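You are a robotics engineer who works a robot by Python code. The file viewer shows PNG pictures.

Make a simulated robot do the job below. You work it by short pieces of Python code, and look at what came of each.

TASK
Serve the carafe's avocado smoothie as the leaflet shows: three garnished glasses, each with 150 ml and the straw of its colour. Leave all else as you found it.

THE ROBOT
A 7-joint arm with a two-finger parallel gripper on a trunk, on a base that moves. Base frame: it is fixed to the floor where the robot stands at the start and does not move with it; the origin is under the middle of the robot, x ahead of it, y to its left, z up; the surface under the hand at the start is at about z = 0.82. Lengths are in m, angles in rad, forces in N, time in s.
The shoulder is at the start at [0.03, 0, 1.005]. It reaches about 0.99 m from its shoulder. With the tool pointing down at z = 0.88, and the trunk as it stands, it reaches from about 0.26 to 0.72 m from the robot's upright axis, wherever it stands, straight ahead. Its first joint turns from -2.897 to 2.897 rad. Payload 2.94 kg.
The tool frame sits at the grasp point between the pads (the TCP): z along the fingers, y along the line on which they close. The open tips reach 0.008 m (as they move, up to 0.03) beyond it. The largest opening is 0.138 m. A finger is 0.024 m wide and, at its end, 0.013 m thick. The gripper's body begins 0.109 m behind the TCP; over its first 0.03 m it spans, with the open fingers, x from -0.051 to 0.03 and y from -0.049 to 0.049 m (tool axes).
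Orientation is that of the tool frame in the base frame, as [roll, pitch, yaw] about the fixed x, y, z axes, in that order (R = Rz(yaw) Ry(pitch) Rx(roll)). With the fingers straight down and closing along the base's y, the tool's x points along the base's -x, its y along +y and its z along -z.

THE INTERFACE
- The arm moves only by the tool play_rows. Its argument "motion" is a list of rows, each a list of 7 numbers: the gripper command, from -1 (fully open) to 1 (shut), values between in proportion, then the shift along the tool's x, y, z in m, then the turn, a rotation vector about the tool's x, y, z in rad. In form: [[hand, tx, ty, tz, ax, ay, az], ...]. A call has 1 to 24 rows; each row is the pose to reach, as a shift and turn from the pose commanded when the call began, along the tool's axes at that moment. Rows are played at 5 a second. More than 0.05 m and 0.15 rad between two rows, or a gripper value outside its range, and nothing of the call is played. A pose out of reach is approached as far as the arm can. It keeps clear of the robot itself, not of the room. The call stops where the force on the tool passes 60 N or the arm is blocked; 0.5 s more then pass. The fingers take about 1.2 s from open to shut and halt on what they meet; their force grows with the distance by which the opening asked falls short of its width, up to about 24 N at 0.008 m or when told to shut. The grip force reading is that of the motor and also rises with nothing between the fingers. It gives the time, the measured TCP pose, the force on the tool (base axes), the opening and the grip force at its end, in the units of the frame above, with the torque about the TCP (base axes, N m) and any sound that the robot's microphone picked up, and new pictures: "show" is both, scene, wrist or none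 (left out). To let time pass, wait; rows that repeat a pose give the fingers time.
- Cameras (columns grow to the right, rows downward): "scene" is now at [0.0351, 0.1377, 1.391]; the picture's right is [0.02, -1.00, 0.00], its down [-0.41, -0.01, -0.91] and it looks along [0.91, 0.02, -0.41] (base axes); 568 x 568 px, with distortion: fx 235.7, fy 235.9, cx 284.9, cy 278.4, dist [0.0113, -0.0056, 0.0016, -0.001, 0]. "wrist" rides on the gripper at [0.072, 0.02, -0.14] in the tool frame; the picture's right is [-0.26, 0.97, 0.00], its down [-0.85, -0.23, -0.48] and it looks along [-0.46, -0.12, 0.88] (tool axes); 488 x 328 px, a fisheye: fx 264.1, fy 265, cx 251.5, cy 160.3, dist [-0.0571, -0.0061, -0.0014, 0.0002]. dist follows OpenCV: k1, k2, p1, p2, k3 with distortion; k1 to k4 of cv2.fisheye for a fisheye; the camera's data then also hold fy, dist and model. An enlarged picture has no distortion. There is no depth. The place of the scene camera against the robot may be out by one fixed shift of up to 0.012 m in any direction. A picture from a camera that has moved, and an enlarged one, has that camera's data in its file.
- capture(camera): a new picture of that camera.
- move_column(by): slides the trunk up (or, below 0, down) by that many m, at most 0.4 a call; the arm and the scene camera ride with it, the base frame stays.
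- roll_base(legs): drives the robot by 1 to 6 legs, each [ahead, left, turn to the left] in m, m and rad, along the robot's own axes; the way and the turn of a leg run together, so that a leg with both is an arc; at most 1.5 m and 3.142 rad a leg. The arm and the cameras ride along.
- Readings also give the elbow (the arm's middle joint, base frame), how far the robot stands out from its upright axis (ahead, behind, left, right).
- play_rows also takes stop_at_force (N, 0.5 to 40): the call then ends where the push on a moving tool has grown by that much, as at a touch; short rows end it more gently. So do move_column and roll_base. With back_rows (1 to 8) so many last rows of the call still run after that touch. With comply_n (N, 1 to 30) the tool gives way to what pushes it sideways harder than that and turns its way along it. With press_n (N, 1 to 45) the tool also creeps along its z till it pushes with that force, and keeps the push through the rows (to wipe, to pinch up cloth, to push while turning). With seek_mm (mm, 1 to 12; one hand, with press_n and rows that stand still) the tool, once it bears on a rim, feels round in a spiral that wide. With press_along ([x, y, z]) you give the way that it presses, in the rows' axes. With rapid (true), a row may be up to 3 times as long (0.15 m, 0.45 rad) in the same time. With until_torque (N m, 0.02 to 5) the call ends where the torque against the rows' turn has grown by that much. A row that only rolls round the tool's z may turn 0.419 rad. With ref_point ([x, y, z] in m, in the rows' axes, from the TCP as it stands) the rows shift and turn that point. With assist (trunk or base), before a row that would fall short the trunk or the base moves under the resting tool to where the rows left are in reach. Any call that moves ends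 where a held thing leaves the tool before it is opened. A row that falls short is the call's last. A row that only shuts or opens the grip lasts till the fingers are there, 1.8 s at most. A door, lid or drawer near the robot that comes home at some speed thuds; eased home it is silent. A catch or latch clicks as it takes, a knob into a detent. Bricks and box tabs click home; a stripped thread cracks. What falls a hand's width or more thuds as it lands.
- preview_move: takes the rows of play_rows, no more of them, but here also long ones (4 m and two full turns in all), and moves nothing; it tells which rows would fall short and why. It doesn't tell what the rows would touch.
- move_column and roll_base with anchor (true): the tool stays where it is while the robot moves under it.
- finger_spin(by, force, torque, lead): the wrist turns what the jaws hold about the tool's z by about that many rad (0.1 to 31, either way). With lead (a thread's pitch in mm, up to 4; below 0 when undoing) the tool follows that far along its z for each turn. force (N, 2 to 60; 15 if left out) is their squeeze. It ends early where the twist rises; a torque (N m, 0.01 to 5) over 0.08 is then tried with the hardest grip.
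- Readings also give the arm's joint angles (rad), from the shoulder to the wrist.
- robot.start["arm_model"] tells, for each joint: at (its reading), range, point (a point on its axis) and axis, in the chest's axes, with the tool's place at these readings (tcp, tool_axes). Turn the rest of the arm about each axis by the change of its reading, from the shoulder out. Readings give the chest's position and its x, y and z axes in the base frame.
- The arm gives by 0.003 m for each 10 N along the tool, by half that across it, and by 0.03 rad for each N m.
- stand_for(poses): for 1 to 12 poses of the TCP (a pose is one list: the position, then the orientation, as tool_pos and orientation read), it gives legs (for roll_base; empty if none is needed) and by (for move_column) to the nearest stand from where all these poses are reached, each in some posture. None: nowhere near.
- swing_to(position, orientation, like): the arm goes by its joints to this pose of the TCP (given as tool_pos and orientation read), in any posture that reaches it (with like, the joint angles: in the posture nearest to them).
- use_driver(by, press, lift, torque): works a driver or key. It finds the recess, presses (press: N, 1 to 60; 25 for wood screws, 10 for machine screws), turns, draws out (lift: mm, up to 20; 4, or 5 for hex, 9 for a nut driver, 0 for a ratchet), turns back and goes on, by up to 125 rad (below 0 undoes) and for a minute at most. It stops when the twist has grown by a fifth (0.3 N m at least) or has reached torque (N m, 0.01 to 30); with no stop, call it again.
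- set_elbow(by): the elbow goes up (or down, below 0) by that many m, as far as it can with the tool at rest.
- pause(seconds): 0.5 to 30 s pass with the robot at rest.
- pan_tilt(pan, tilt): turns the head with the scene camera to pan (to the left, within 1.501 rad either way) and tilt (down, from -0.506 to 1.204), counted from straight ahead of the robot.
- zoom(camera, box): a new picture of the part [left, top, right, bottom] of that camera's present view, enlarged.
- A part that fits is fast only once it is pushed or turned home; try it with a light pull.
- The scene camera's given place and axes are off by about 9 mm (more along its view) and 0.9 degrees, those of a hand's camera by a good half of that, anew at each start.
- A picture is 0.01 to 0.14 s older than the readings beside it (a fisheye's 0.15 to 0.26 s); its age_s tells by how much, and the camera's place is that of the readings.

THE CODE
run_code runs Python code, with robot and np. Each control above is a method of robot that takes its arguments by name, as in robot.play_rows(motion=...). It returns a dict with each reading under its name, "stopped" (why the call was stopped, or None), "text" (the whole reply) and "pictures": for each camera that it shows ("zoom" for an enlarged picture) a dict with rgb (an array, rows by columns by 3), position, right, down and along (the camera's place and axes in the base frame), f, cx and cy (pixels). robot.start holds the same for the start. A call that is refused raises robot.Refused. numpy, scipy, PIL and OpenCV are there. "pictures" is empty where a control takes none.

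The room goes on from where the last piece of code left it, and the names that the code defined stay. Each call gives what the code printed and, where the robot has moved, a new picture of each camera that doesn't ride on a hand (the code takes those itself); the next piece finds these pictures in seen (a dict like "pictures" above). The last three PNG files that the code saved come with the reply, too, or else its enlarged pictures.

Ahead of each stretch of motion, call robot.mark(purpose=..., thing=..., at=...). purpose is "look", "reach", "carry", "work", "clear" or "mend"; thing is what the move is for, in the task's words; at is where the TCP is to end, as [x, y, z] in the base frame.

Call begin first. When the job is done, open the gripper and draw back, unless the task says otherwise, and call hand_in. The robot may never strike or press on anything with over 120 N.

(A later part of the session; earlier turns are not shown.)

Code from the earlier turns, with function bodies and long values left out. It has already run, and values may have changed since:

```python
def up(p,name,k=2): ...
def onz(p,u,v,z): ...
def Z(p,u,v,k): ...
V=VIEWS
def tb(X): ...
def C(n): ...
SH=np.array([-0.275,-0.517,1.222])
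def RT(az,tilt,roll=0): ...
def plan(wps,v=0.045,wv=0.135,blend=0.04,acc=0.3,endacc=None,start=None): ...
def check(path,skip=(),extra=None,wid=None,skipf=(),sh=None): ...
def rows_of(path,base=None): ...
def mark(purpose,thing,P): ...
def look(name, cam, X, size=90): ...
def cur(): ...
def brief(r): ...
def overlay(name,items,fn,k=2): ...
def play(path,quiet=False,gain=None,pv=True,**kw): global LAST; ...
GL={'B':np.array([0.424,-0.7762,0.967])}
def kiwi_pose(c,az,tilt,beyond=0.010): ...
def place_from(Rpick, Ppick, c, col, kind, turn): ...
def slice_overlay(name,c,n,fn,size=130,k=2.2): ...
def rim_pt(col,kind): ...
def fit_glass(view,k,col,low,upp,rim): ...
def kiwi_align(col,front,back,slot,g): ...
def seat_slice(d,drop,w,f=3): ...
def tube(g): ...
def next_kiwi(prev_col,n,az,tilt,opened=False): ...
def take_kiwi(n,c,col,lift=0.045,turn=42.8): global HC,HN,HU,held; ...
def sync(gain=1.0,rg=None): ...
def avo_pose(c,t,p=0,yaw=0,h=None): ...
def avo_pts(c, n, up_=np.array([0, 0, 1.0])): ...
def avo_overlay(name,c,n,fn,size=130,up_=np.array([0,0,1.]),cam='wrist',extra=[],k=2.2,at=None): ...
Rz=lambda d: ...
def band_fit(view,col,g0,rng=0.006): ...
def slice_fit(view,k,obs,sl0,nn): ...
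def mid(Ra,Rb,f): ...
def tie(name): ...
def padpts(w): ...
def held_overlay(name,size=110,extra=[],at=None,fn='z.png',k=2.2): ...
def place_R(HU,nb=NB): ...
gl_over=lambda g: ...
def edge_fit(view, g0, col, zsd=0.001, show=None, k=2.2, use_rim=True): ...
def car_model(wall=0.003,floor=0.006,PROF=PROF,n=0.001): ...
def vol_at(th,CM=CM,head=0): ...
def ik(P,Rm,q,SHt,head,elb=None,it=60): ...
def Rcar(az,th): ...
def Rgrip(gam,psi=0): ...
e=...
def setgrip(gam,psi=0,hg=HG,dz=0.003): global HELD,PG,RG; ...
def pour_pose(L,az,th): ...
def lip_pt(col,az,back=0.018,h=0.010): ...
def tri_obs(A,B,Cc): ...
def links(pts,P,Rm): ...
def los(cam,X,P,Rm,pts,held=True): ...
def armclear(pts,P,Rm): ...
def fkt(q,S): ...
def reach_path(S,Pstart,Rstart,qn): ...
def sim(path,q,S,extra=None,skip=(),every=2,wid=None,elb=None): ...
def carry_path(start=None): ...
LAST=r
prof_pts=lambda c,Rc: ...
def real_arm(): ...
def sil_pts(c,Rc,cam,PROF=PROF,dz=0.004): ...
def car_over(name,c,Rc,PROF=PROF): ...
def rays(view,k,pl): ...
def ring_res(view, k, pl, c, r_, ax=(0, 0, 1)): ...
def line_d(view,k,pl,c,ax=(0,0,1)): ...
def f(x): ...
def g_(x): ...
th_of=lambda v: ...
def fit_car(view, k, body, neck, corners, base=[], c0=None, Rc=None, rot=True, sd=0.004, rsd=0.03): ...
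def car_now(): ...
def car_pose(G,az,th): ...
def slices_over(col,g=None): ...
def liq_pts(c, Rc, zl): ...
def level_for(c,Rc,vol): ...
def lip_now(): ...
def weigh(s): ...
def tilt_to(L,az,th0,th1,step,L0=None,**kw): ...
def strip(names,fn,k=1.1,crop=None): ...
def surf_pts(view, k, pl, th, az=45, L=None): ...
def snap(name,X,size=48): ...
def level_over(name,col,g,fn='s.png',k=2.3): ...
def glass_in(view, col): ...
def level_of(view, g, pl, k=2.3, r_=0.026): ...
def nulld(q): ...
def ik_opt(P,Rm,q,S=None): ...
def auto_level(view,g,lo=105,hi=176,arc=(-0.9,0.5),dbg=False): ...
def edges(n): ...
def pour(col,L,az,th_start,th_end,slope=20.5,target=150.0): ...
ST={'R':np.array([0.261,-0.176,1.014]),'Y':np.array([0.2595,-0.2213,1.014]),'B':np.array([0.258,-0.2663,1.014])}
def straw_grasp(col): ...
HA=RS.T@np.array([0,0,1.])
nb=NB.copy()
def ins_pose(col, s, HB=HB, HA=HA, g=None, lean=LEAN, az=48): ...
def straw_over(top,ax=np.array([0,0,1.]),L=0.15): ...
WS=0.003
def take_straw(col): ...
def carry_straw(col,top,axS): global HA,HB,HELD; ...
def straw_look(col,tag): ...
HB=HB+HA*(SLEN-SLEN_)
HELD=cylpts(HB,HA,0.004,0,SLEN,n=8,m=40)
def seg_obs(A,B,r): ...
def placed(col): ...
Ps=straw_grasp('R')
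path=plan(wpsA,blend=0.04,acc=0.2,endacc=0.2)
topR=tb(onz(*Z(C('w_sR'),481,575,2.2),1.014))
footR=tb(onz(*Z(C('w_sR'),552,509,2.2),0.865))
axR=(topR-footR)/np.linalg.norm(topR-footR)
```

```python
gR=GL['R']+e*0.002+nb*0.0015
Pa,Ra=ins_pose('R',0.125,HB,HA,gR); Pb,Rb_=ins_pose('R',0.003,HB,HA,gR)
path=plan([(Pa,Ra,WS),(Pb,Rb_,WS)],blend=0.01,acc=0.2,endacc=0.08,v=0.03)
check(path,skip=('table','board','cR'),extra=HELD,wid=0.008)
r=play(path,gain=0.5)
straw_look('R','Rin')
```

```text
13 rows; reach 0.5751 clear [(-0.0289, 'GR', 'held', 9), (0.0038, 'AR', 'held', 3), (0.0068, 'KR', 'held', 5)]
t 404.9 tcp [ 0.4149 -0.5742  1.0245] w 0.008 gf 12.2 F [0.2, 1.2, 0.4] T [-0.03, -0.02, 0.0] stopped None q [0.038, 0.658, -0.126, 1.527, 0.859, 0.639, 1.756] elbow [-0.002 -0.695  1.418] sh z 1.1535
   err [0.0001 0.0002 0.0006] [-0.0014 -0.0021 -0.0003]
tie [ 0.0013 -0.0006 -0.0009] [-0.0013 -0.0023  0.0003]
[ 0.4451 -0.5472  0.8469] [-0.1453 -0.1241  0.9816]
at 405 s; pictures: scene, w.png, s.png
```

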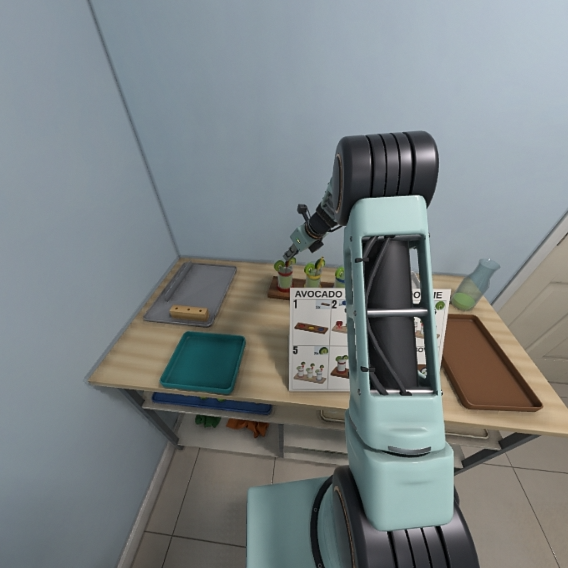

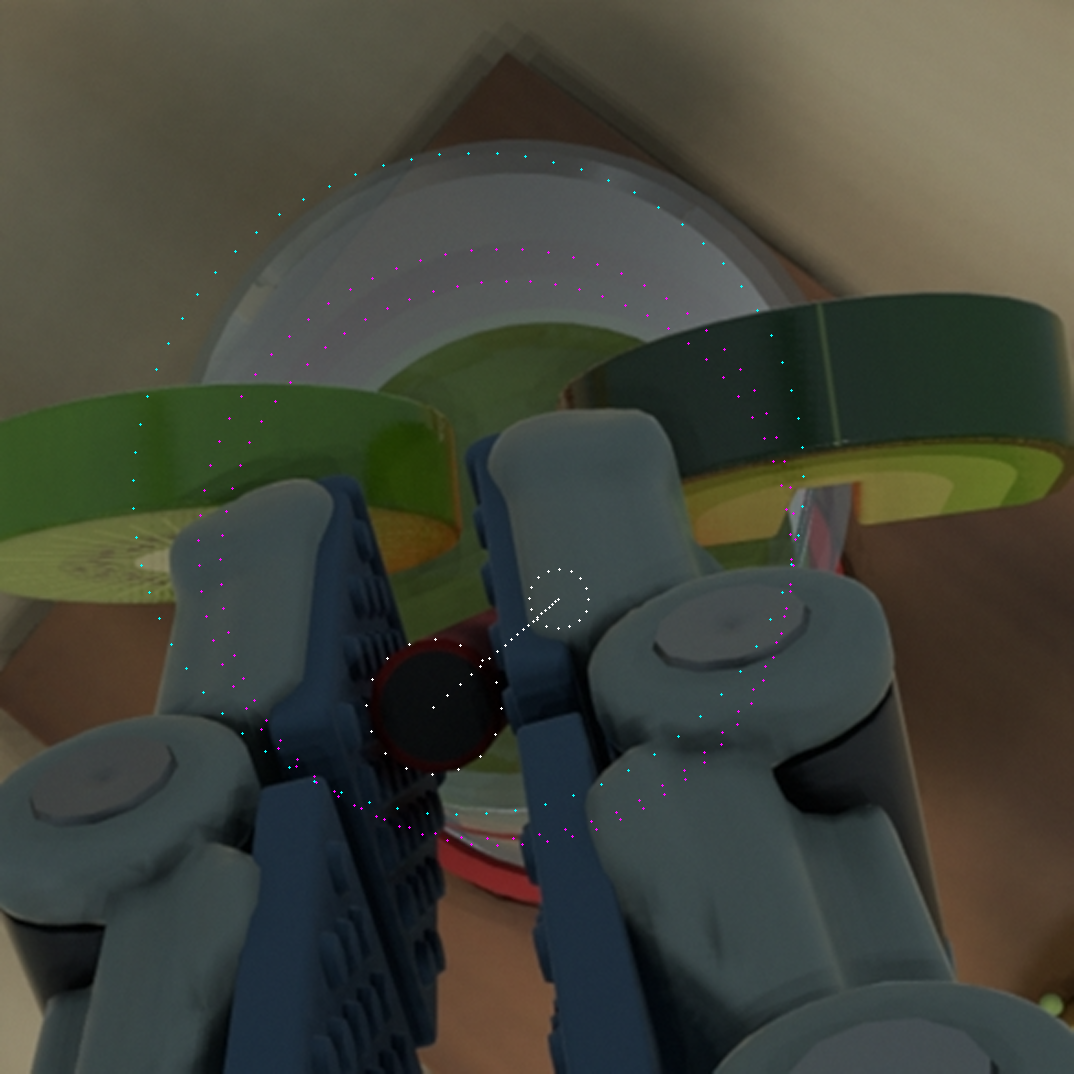

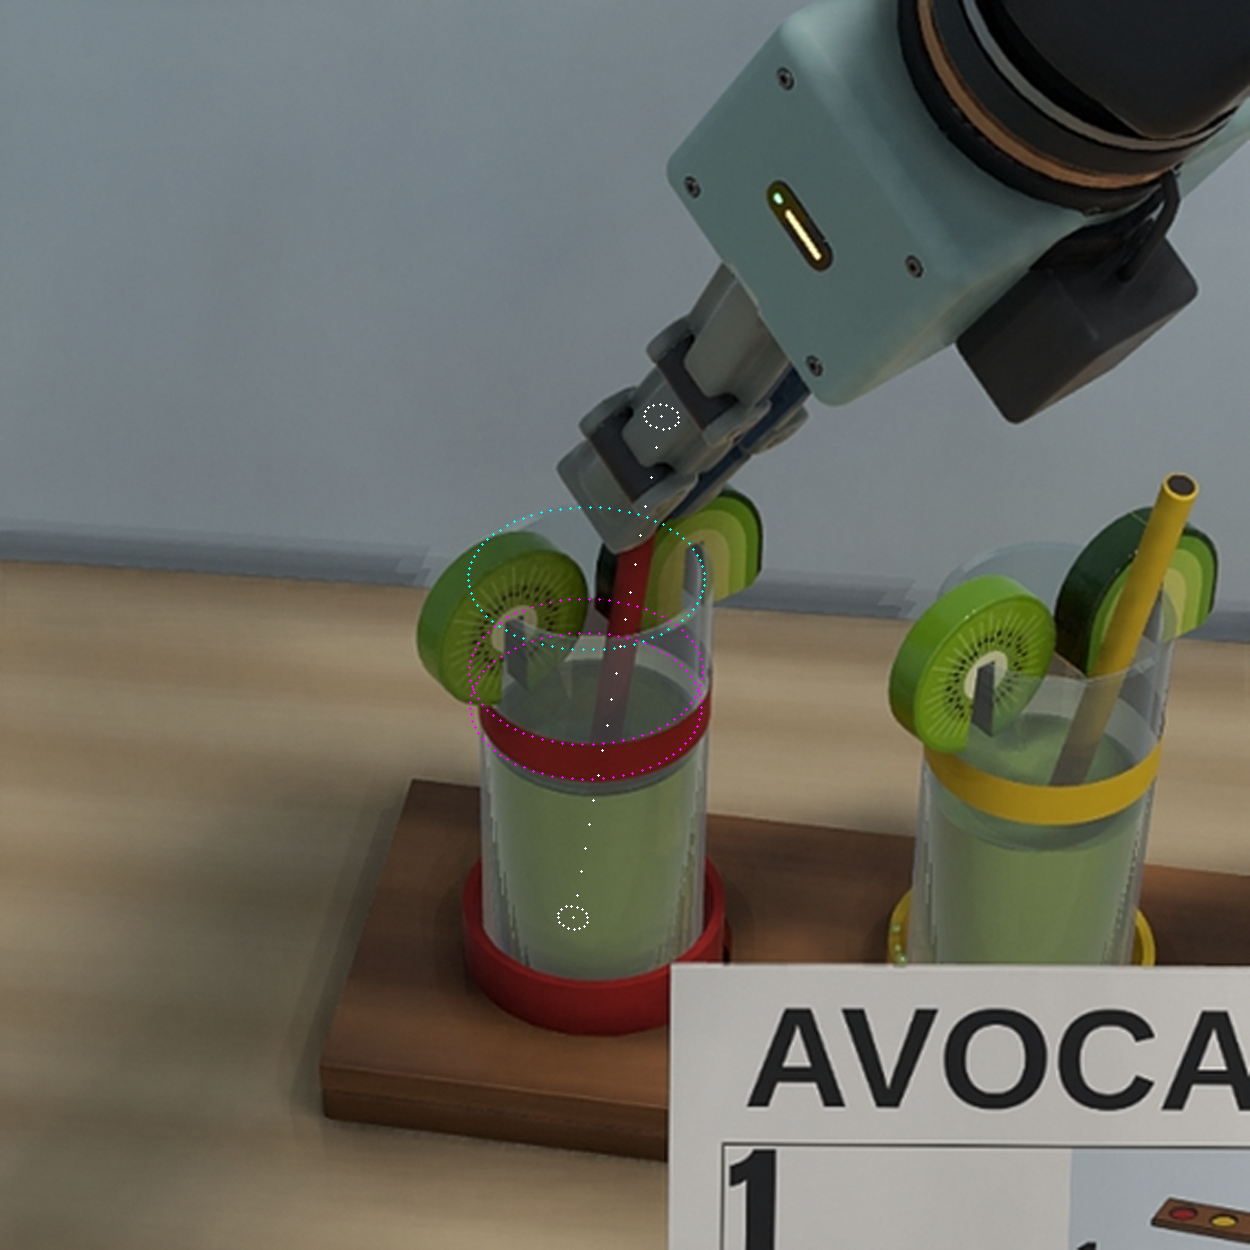

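```python
P0,R0=cur()
Pend=np.array([0.345,-0.715,1.215]); Rend=RT(40,30,180)
mark('clear','red straw',Pend)
r=play([(P0,R0,0.024)],gain=0)
g=GL['R']
look('w_Rrel','wrist',g,130); up(V['w_Rrel'],'w.png',2.0)
wpsA=[(P0+[0,0,0.075],R0,0.03),(Pend,Rend,0.12)]
path=plan(wpsA,blend=0.04,acc=0.2,endacc=0.2)
check(path); sim(path,np.array(LAST['joint angles']),SH,every=2,elb=-0.4)
print([round(p[2],3) for p in path])
print(robot.preview_move(motion=rows_of(path[:24]))['text'])
```

```text
t 405.4 tcp [ 0.4149 -0.5742  1.0239] w 0.0242 gf 0.1 F [0.0, -0.8, 0.1] T [0.02, -0.03, 0.02] stopped None q [0.038, 0.66, -0.126, 1.527, 0.859, 0.639, 1.756] elbow [-0.002 -0.695  1.418] sh z 1.1535
  | mean force: [-0.16, 0.08, -0.56]
   err [ 0.0003  0.0001 -0.0005] [-0.0012 -0.0007 -0.0002]
11 rows; reach 0.5749 clear [(0.027, 'AR', 'finger', 0), (0.0273, 'KR', 'finger', 0), (0.0347, 'GR', 'finger', 0), (0.0884, 'pY', 'finger', 4), (0.0935, 'KY', 'finger', 3)]
0 [ 0.415 -0.574  1.03 ] [-0.04  0.66 -0.24  1.53  0.93  0.69  1.72] 0.0 (0.112, 'pY')
2 [ 0.415 -0.574  1.066] [-0.12  0.63 -0.37  1.49  0.94  0.78  1.77] 0.0 (0.145, 'pY')
4 [ 0.4   -0.604  1.124] [-0.13  0.53 -0.42  1.48  0.84  0.88  1.88] 0.0 (0.186, 'leaf')
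6 [ 0.371 -0.663  1.172] [-0.06  0.41 -0.44  1.49  0.71  0.99  1.96] 0.0 (0.215, 'leaf')
8 [ 0.352 -0.701  1.203] [ 0.    0.35 -0.43  1.47  0.63  1.07  2.02] 0.0 (0.238, 'leaf')
10 [ 0.345 -0.715  1.215] [ 0.04  0.33 -0.41  1.46  0.61  1.1   2.04] 0.0 (0.248, 'leaf')
arm worst (0.112, 'pY', 0) max dq [0.05 0.06 0.08 0.02 0.07 0.05 0.06]
[0.024, 0.026, 0.027, 0.03, 0.049, 0.069, 0.087, 0.101, 0.111, 0.117, 0.12]
every row is in reach
at 406 s; pictures: scene, w.png
```

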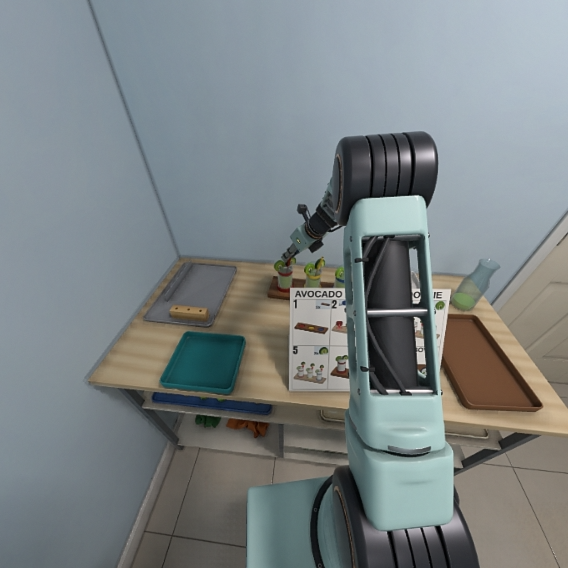

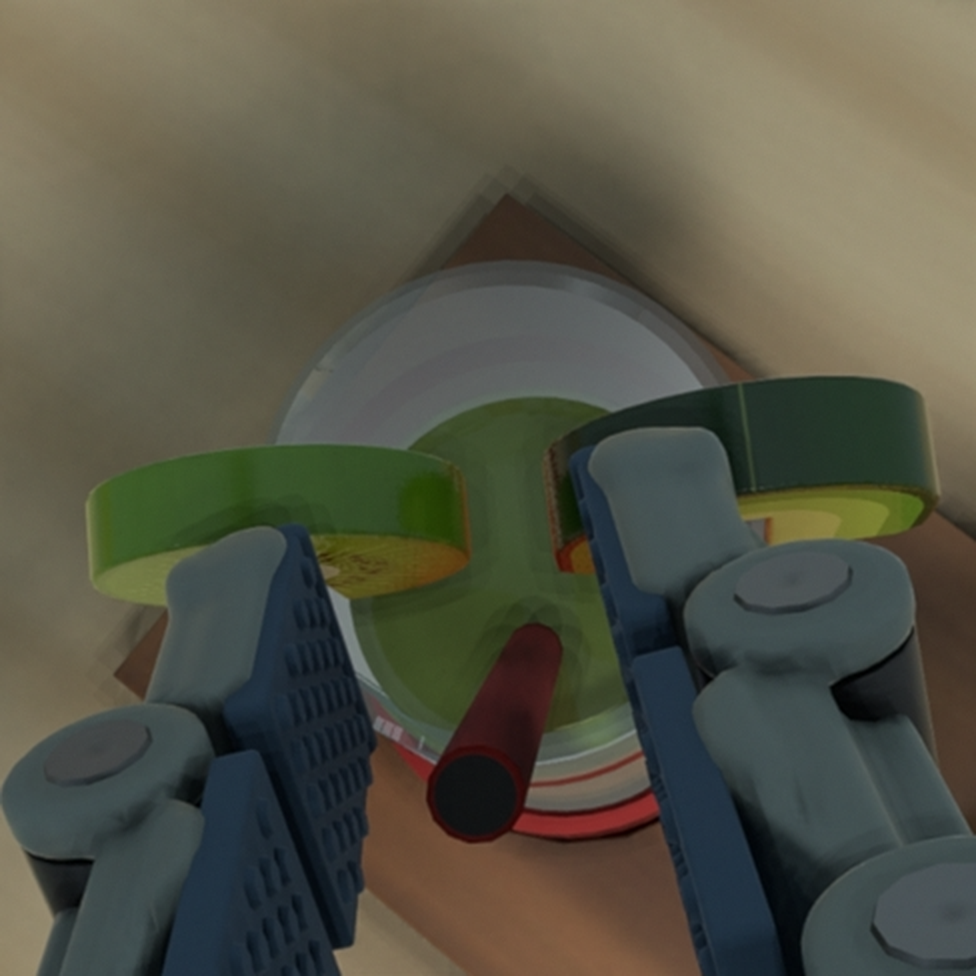

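```python
r=play(path,gain=1.0); placed('R')
look('s_fin','scene',GL['Y']+[0,0,-0.03],110); up(V['s_fin'],'s.png',2.2)
look('w_fin','wrist',GL['Y']+[0,0,-0.04],240); up(V['w_fin'],'w.png',2.4)
```

```text
t 408.5 tcp [ 0.3454 -0.7161  1.2141] w 0.1196 gf 0.0 F [-0.1, -0.6, -0.7] T [0.01, 0.01, 0.03] stopped None q [0.079, 0.325, -0.358, 1.464, 0.586, 1.089, 2.042] elbow [-0.102 -0.725  1.485] sh z 1.1535
   err [ 0.0004 -0.0011 -0.0009] [-0.0014 -0.004  -0.0002]
at 409 s; pictures: scene, s.png, w.png
```

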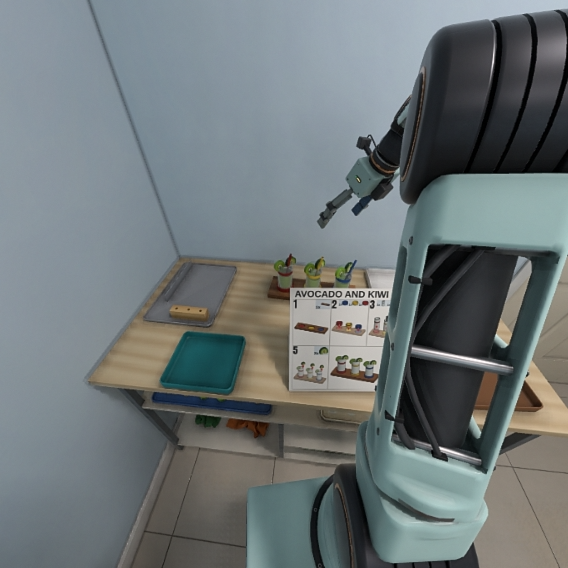

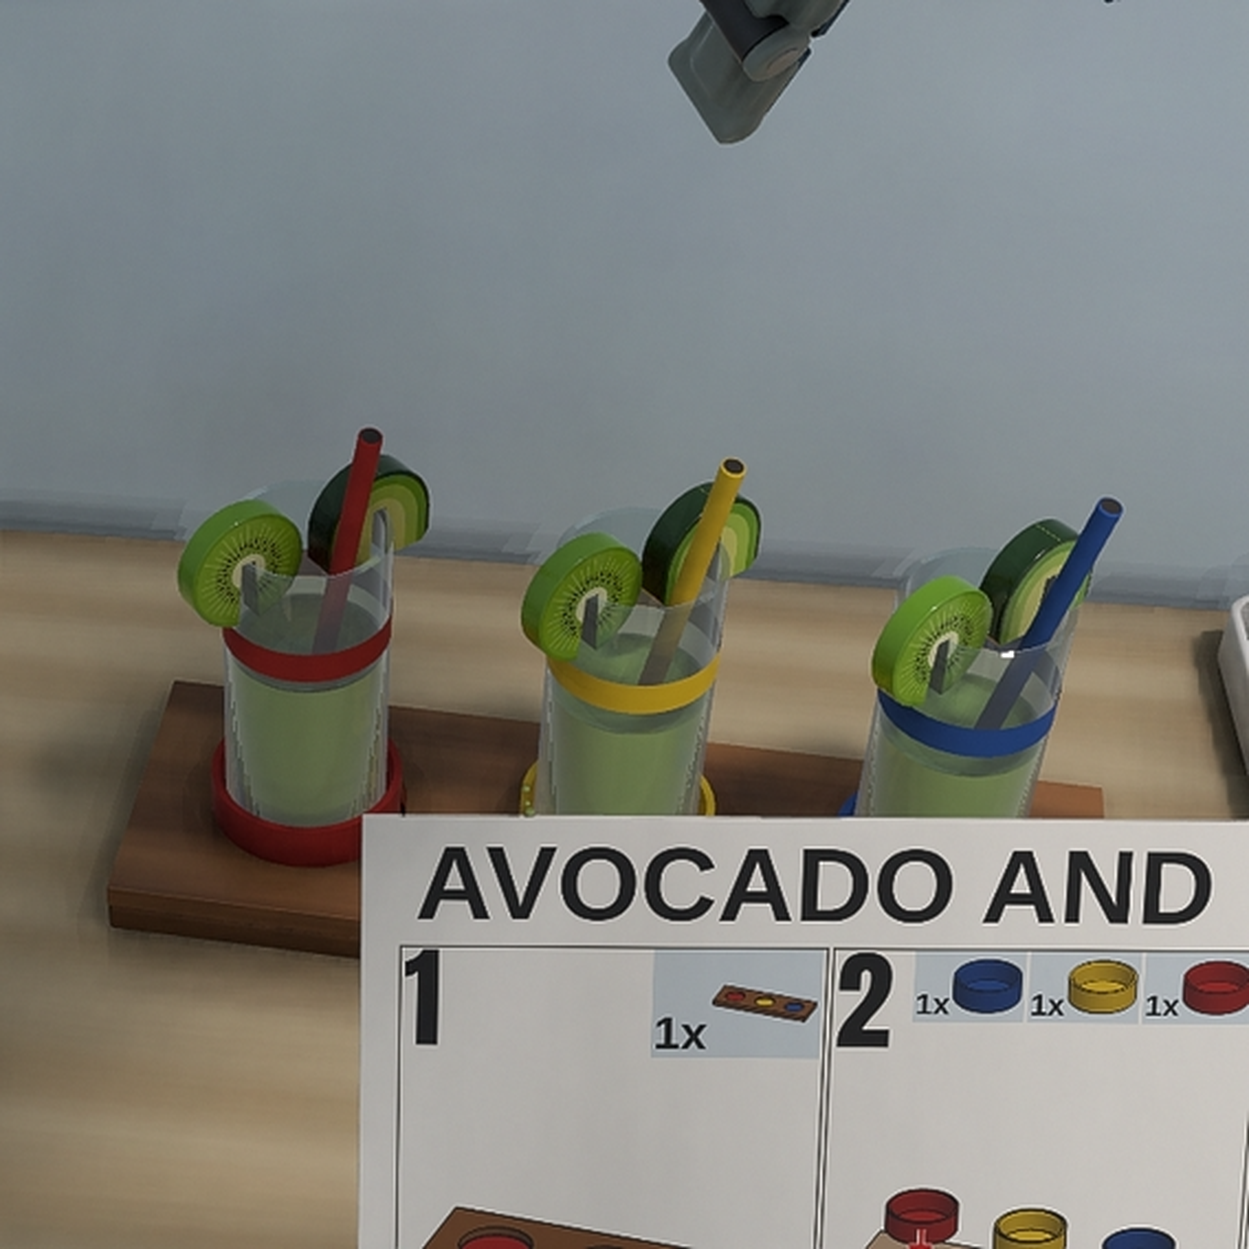

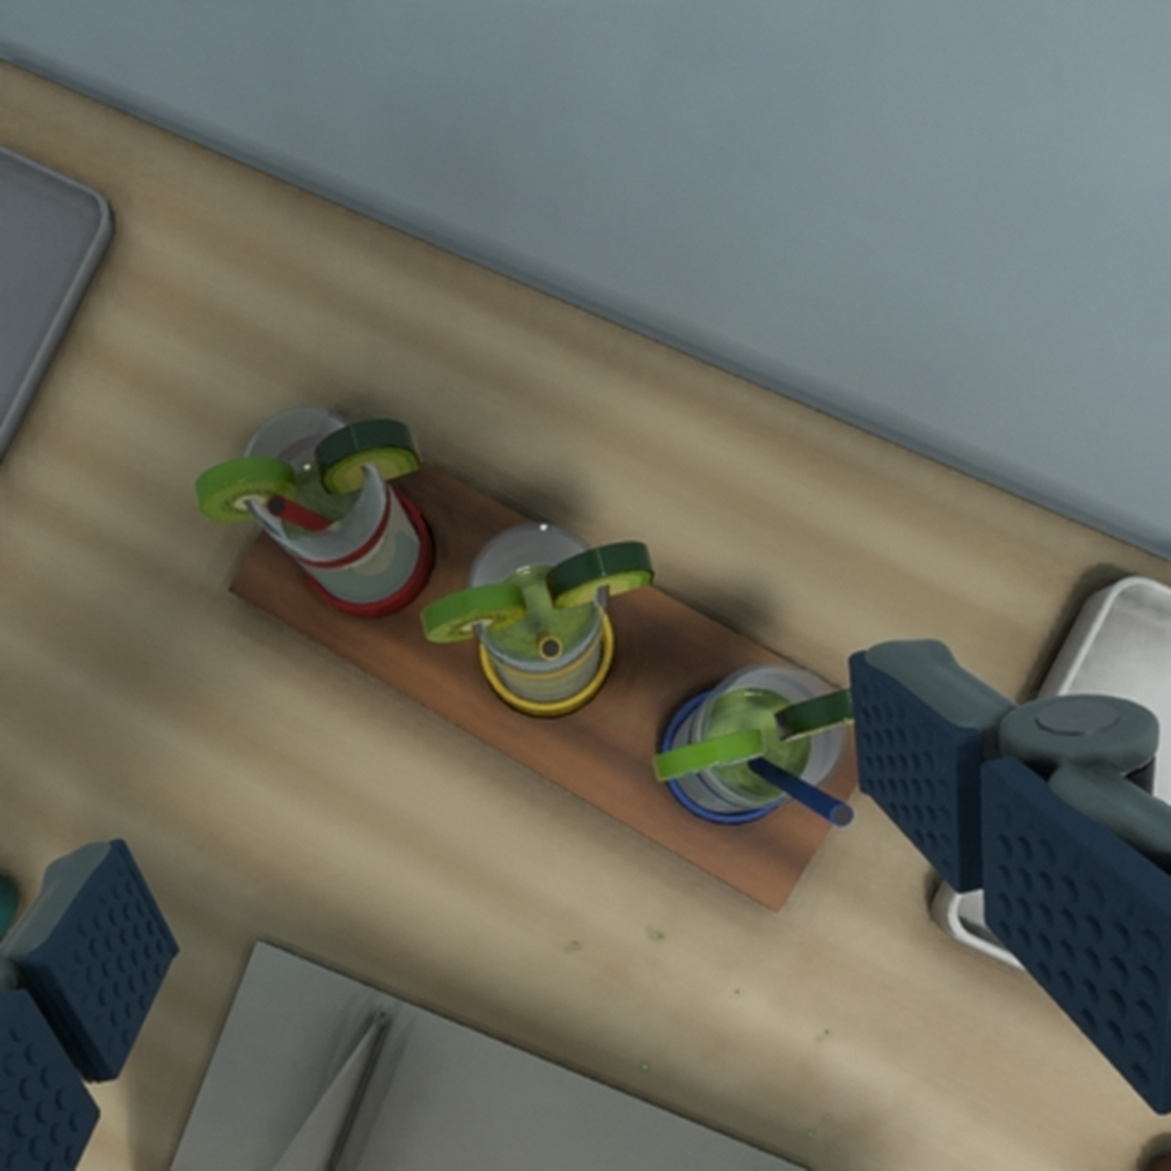

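```python
from PIL import Image
print([k for k in V.keys()][:40])
z=robot.zoom(camera='scene',box=[285,335,385,400])['pictures']['zoom']; Image.fromarray(z['rgb']).resize((z['rgb'].shape[1]*2,z['rgb'].shape[0]*2),Image.LANCZOS).save('l.png')
Image.fromarray(robot.start['pictures']['scene']['rgb']).resize((1136,1136),Image.LANCZOS).save('st.png')
p=robot.capture(camera='wrist')['pictures']['wrist']; Image.fromarray(p['rgb']).resize((1464,984),Image.LANCZOS).save('wf.png')
```

```text
['s1_grip', 'w1_fR', 'w1_fL', 's1_leaf', 'w1_leaf', 'w1_leaf2', 'w1_leaf3', 's1_tray', 'w1_tray', 'w1_board', 's1_board', 'w1_bin', 's1_bin', 's2_tray', 'w2_tray', 'w2_tray1', 's2_board', 'w2_board', 'w2_board2', 'w2_car', 'w2_leaf', 's2_leaf', 'Wt', 'Wb', 'Wc', 'Wf', 'Z2', 's2_wrist', 'w3', 'w3_cB', 's3_grip', 'w3_straw', 'w3_board', 'w3_far', 'w3_fP', 'w3_fM', 's3_car', 's3_leaf', 'w4', 'w4_cB']
at 409 s; pictures: l.png, st.png, wf.png
```

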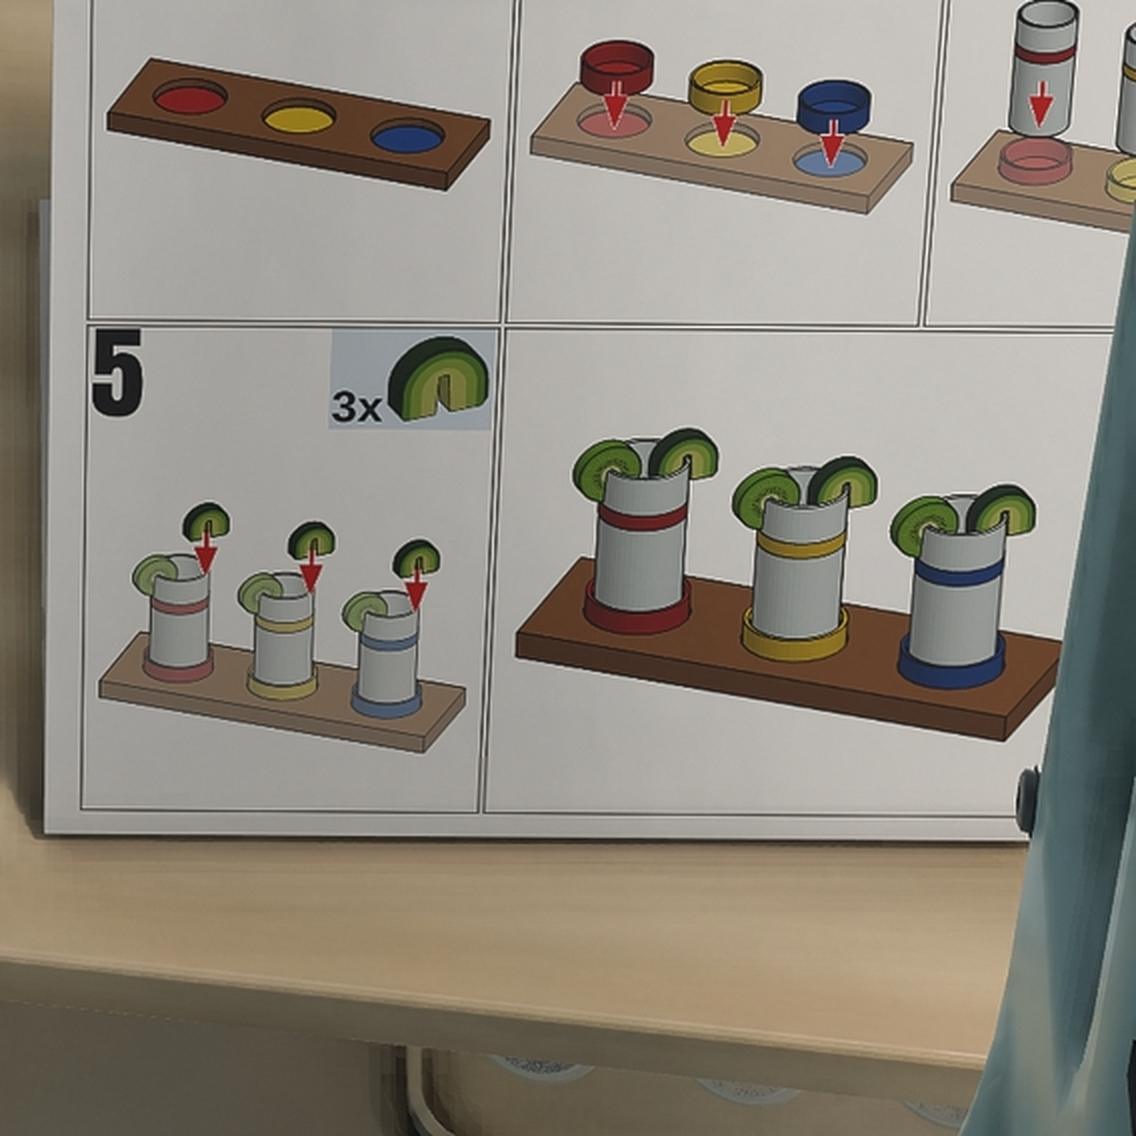

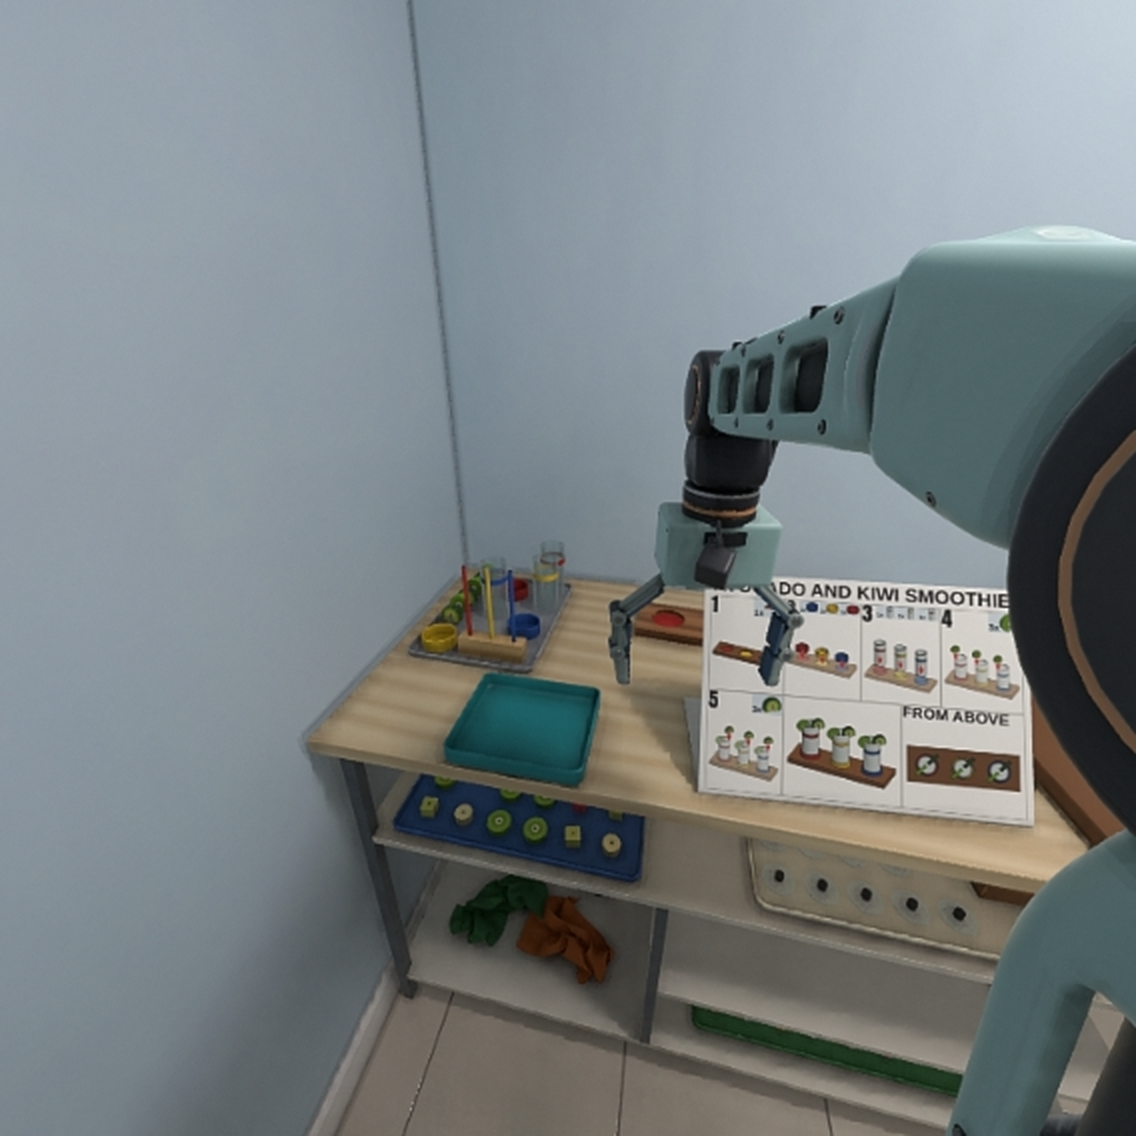

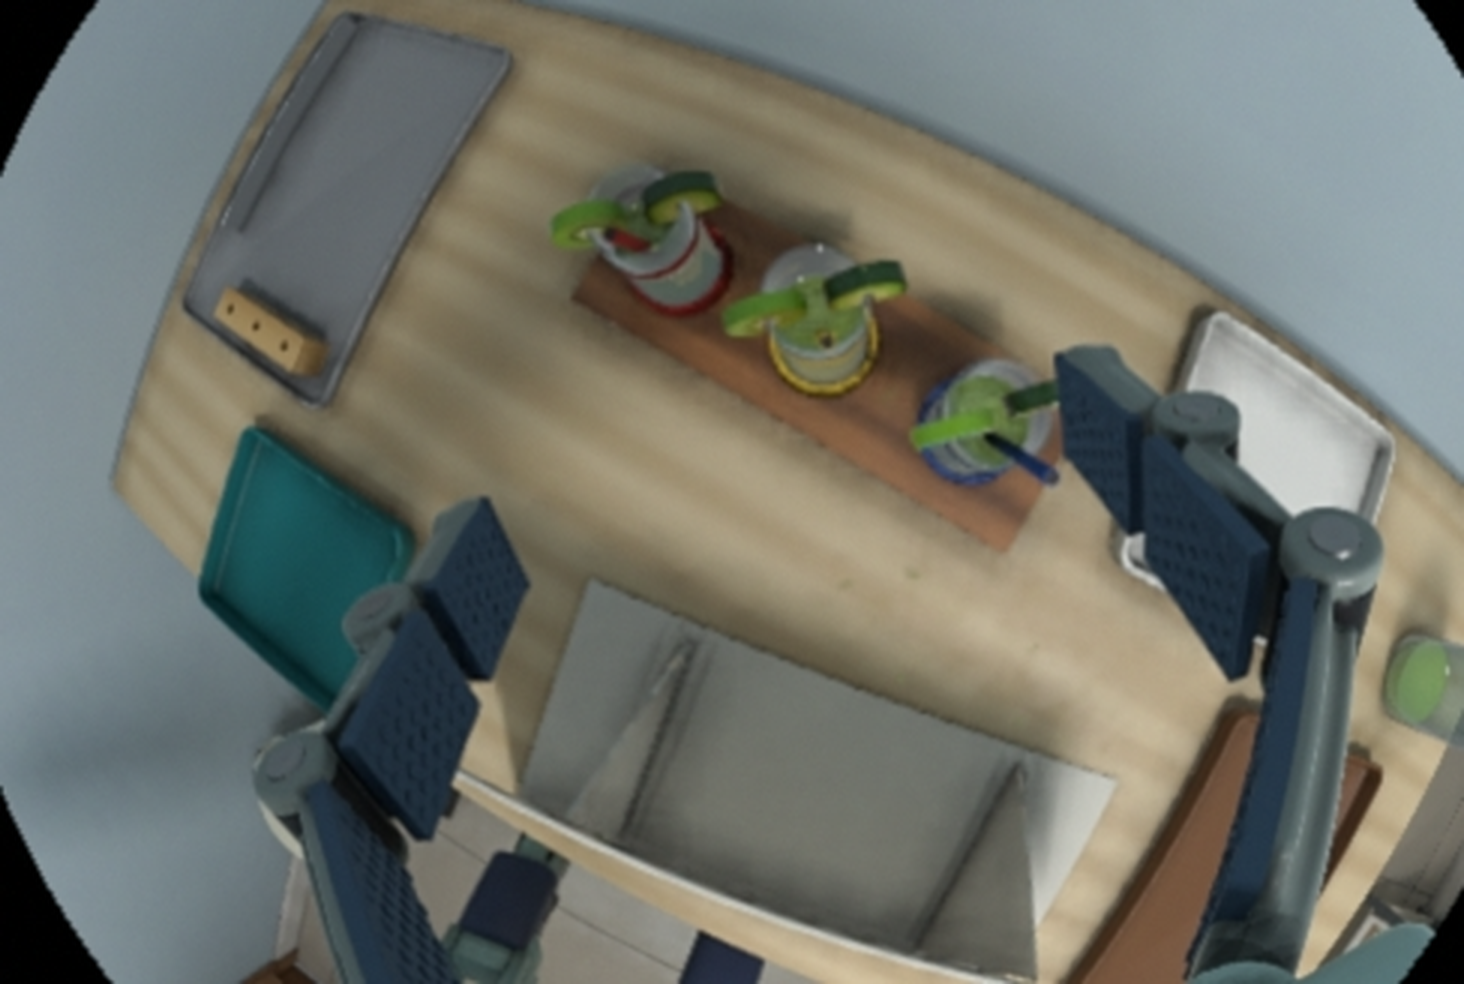

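Request:
hand_in()

```text
Handed in.
```

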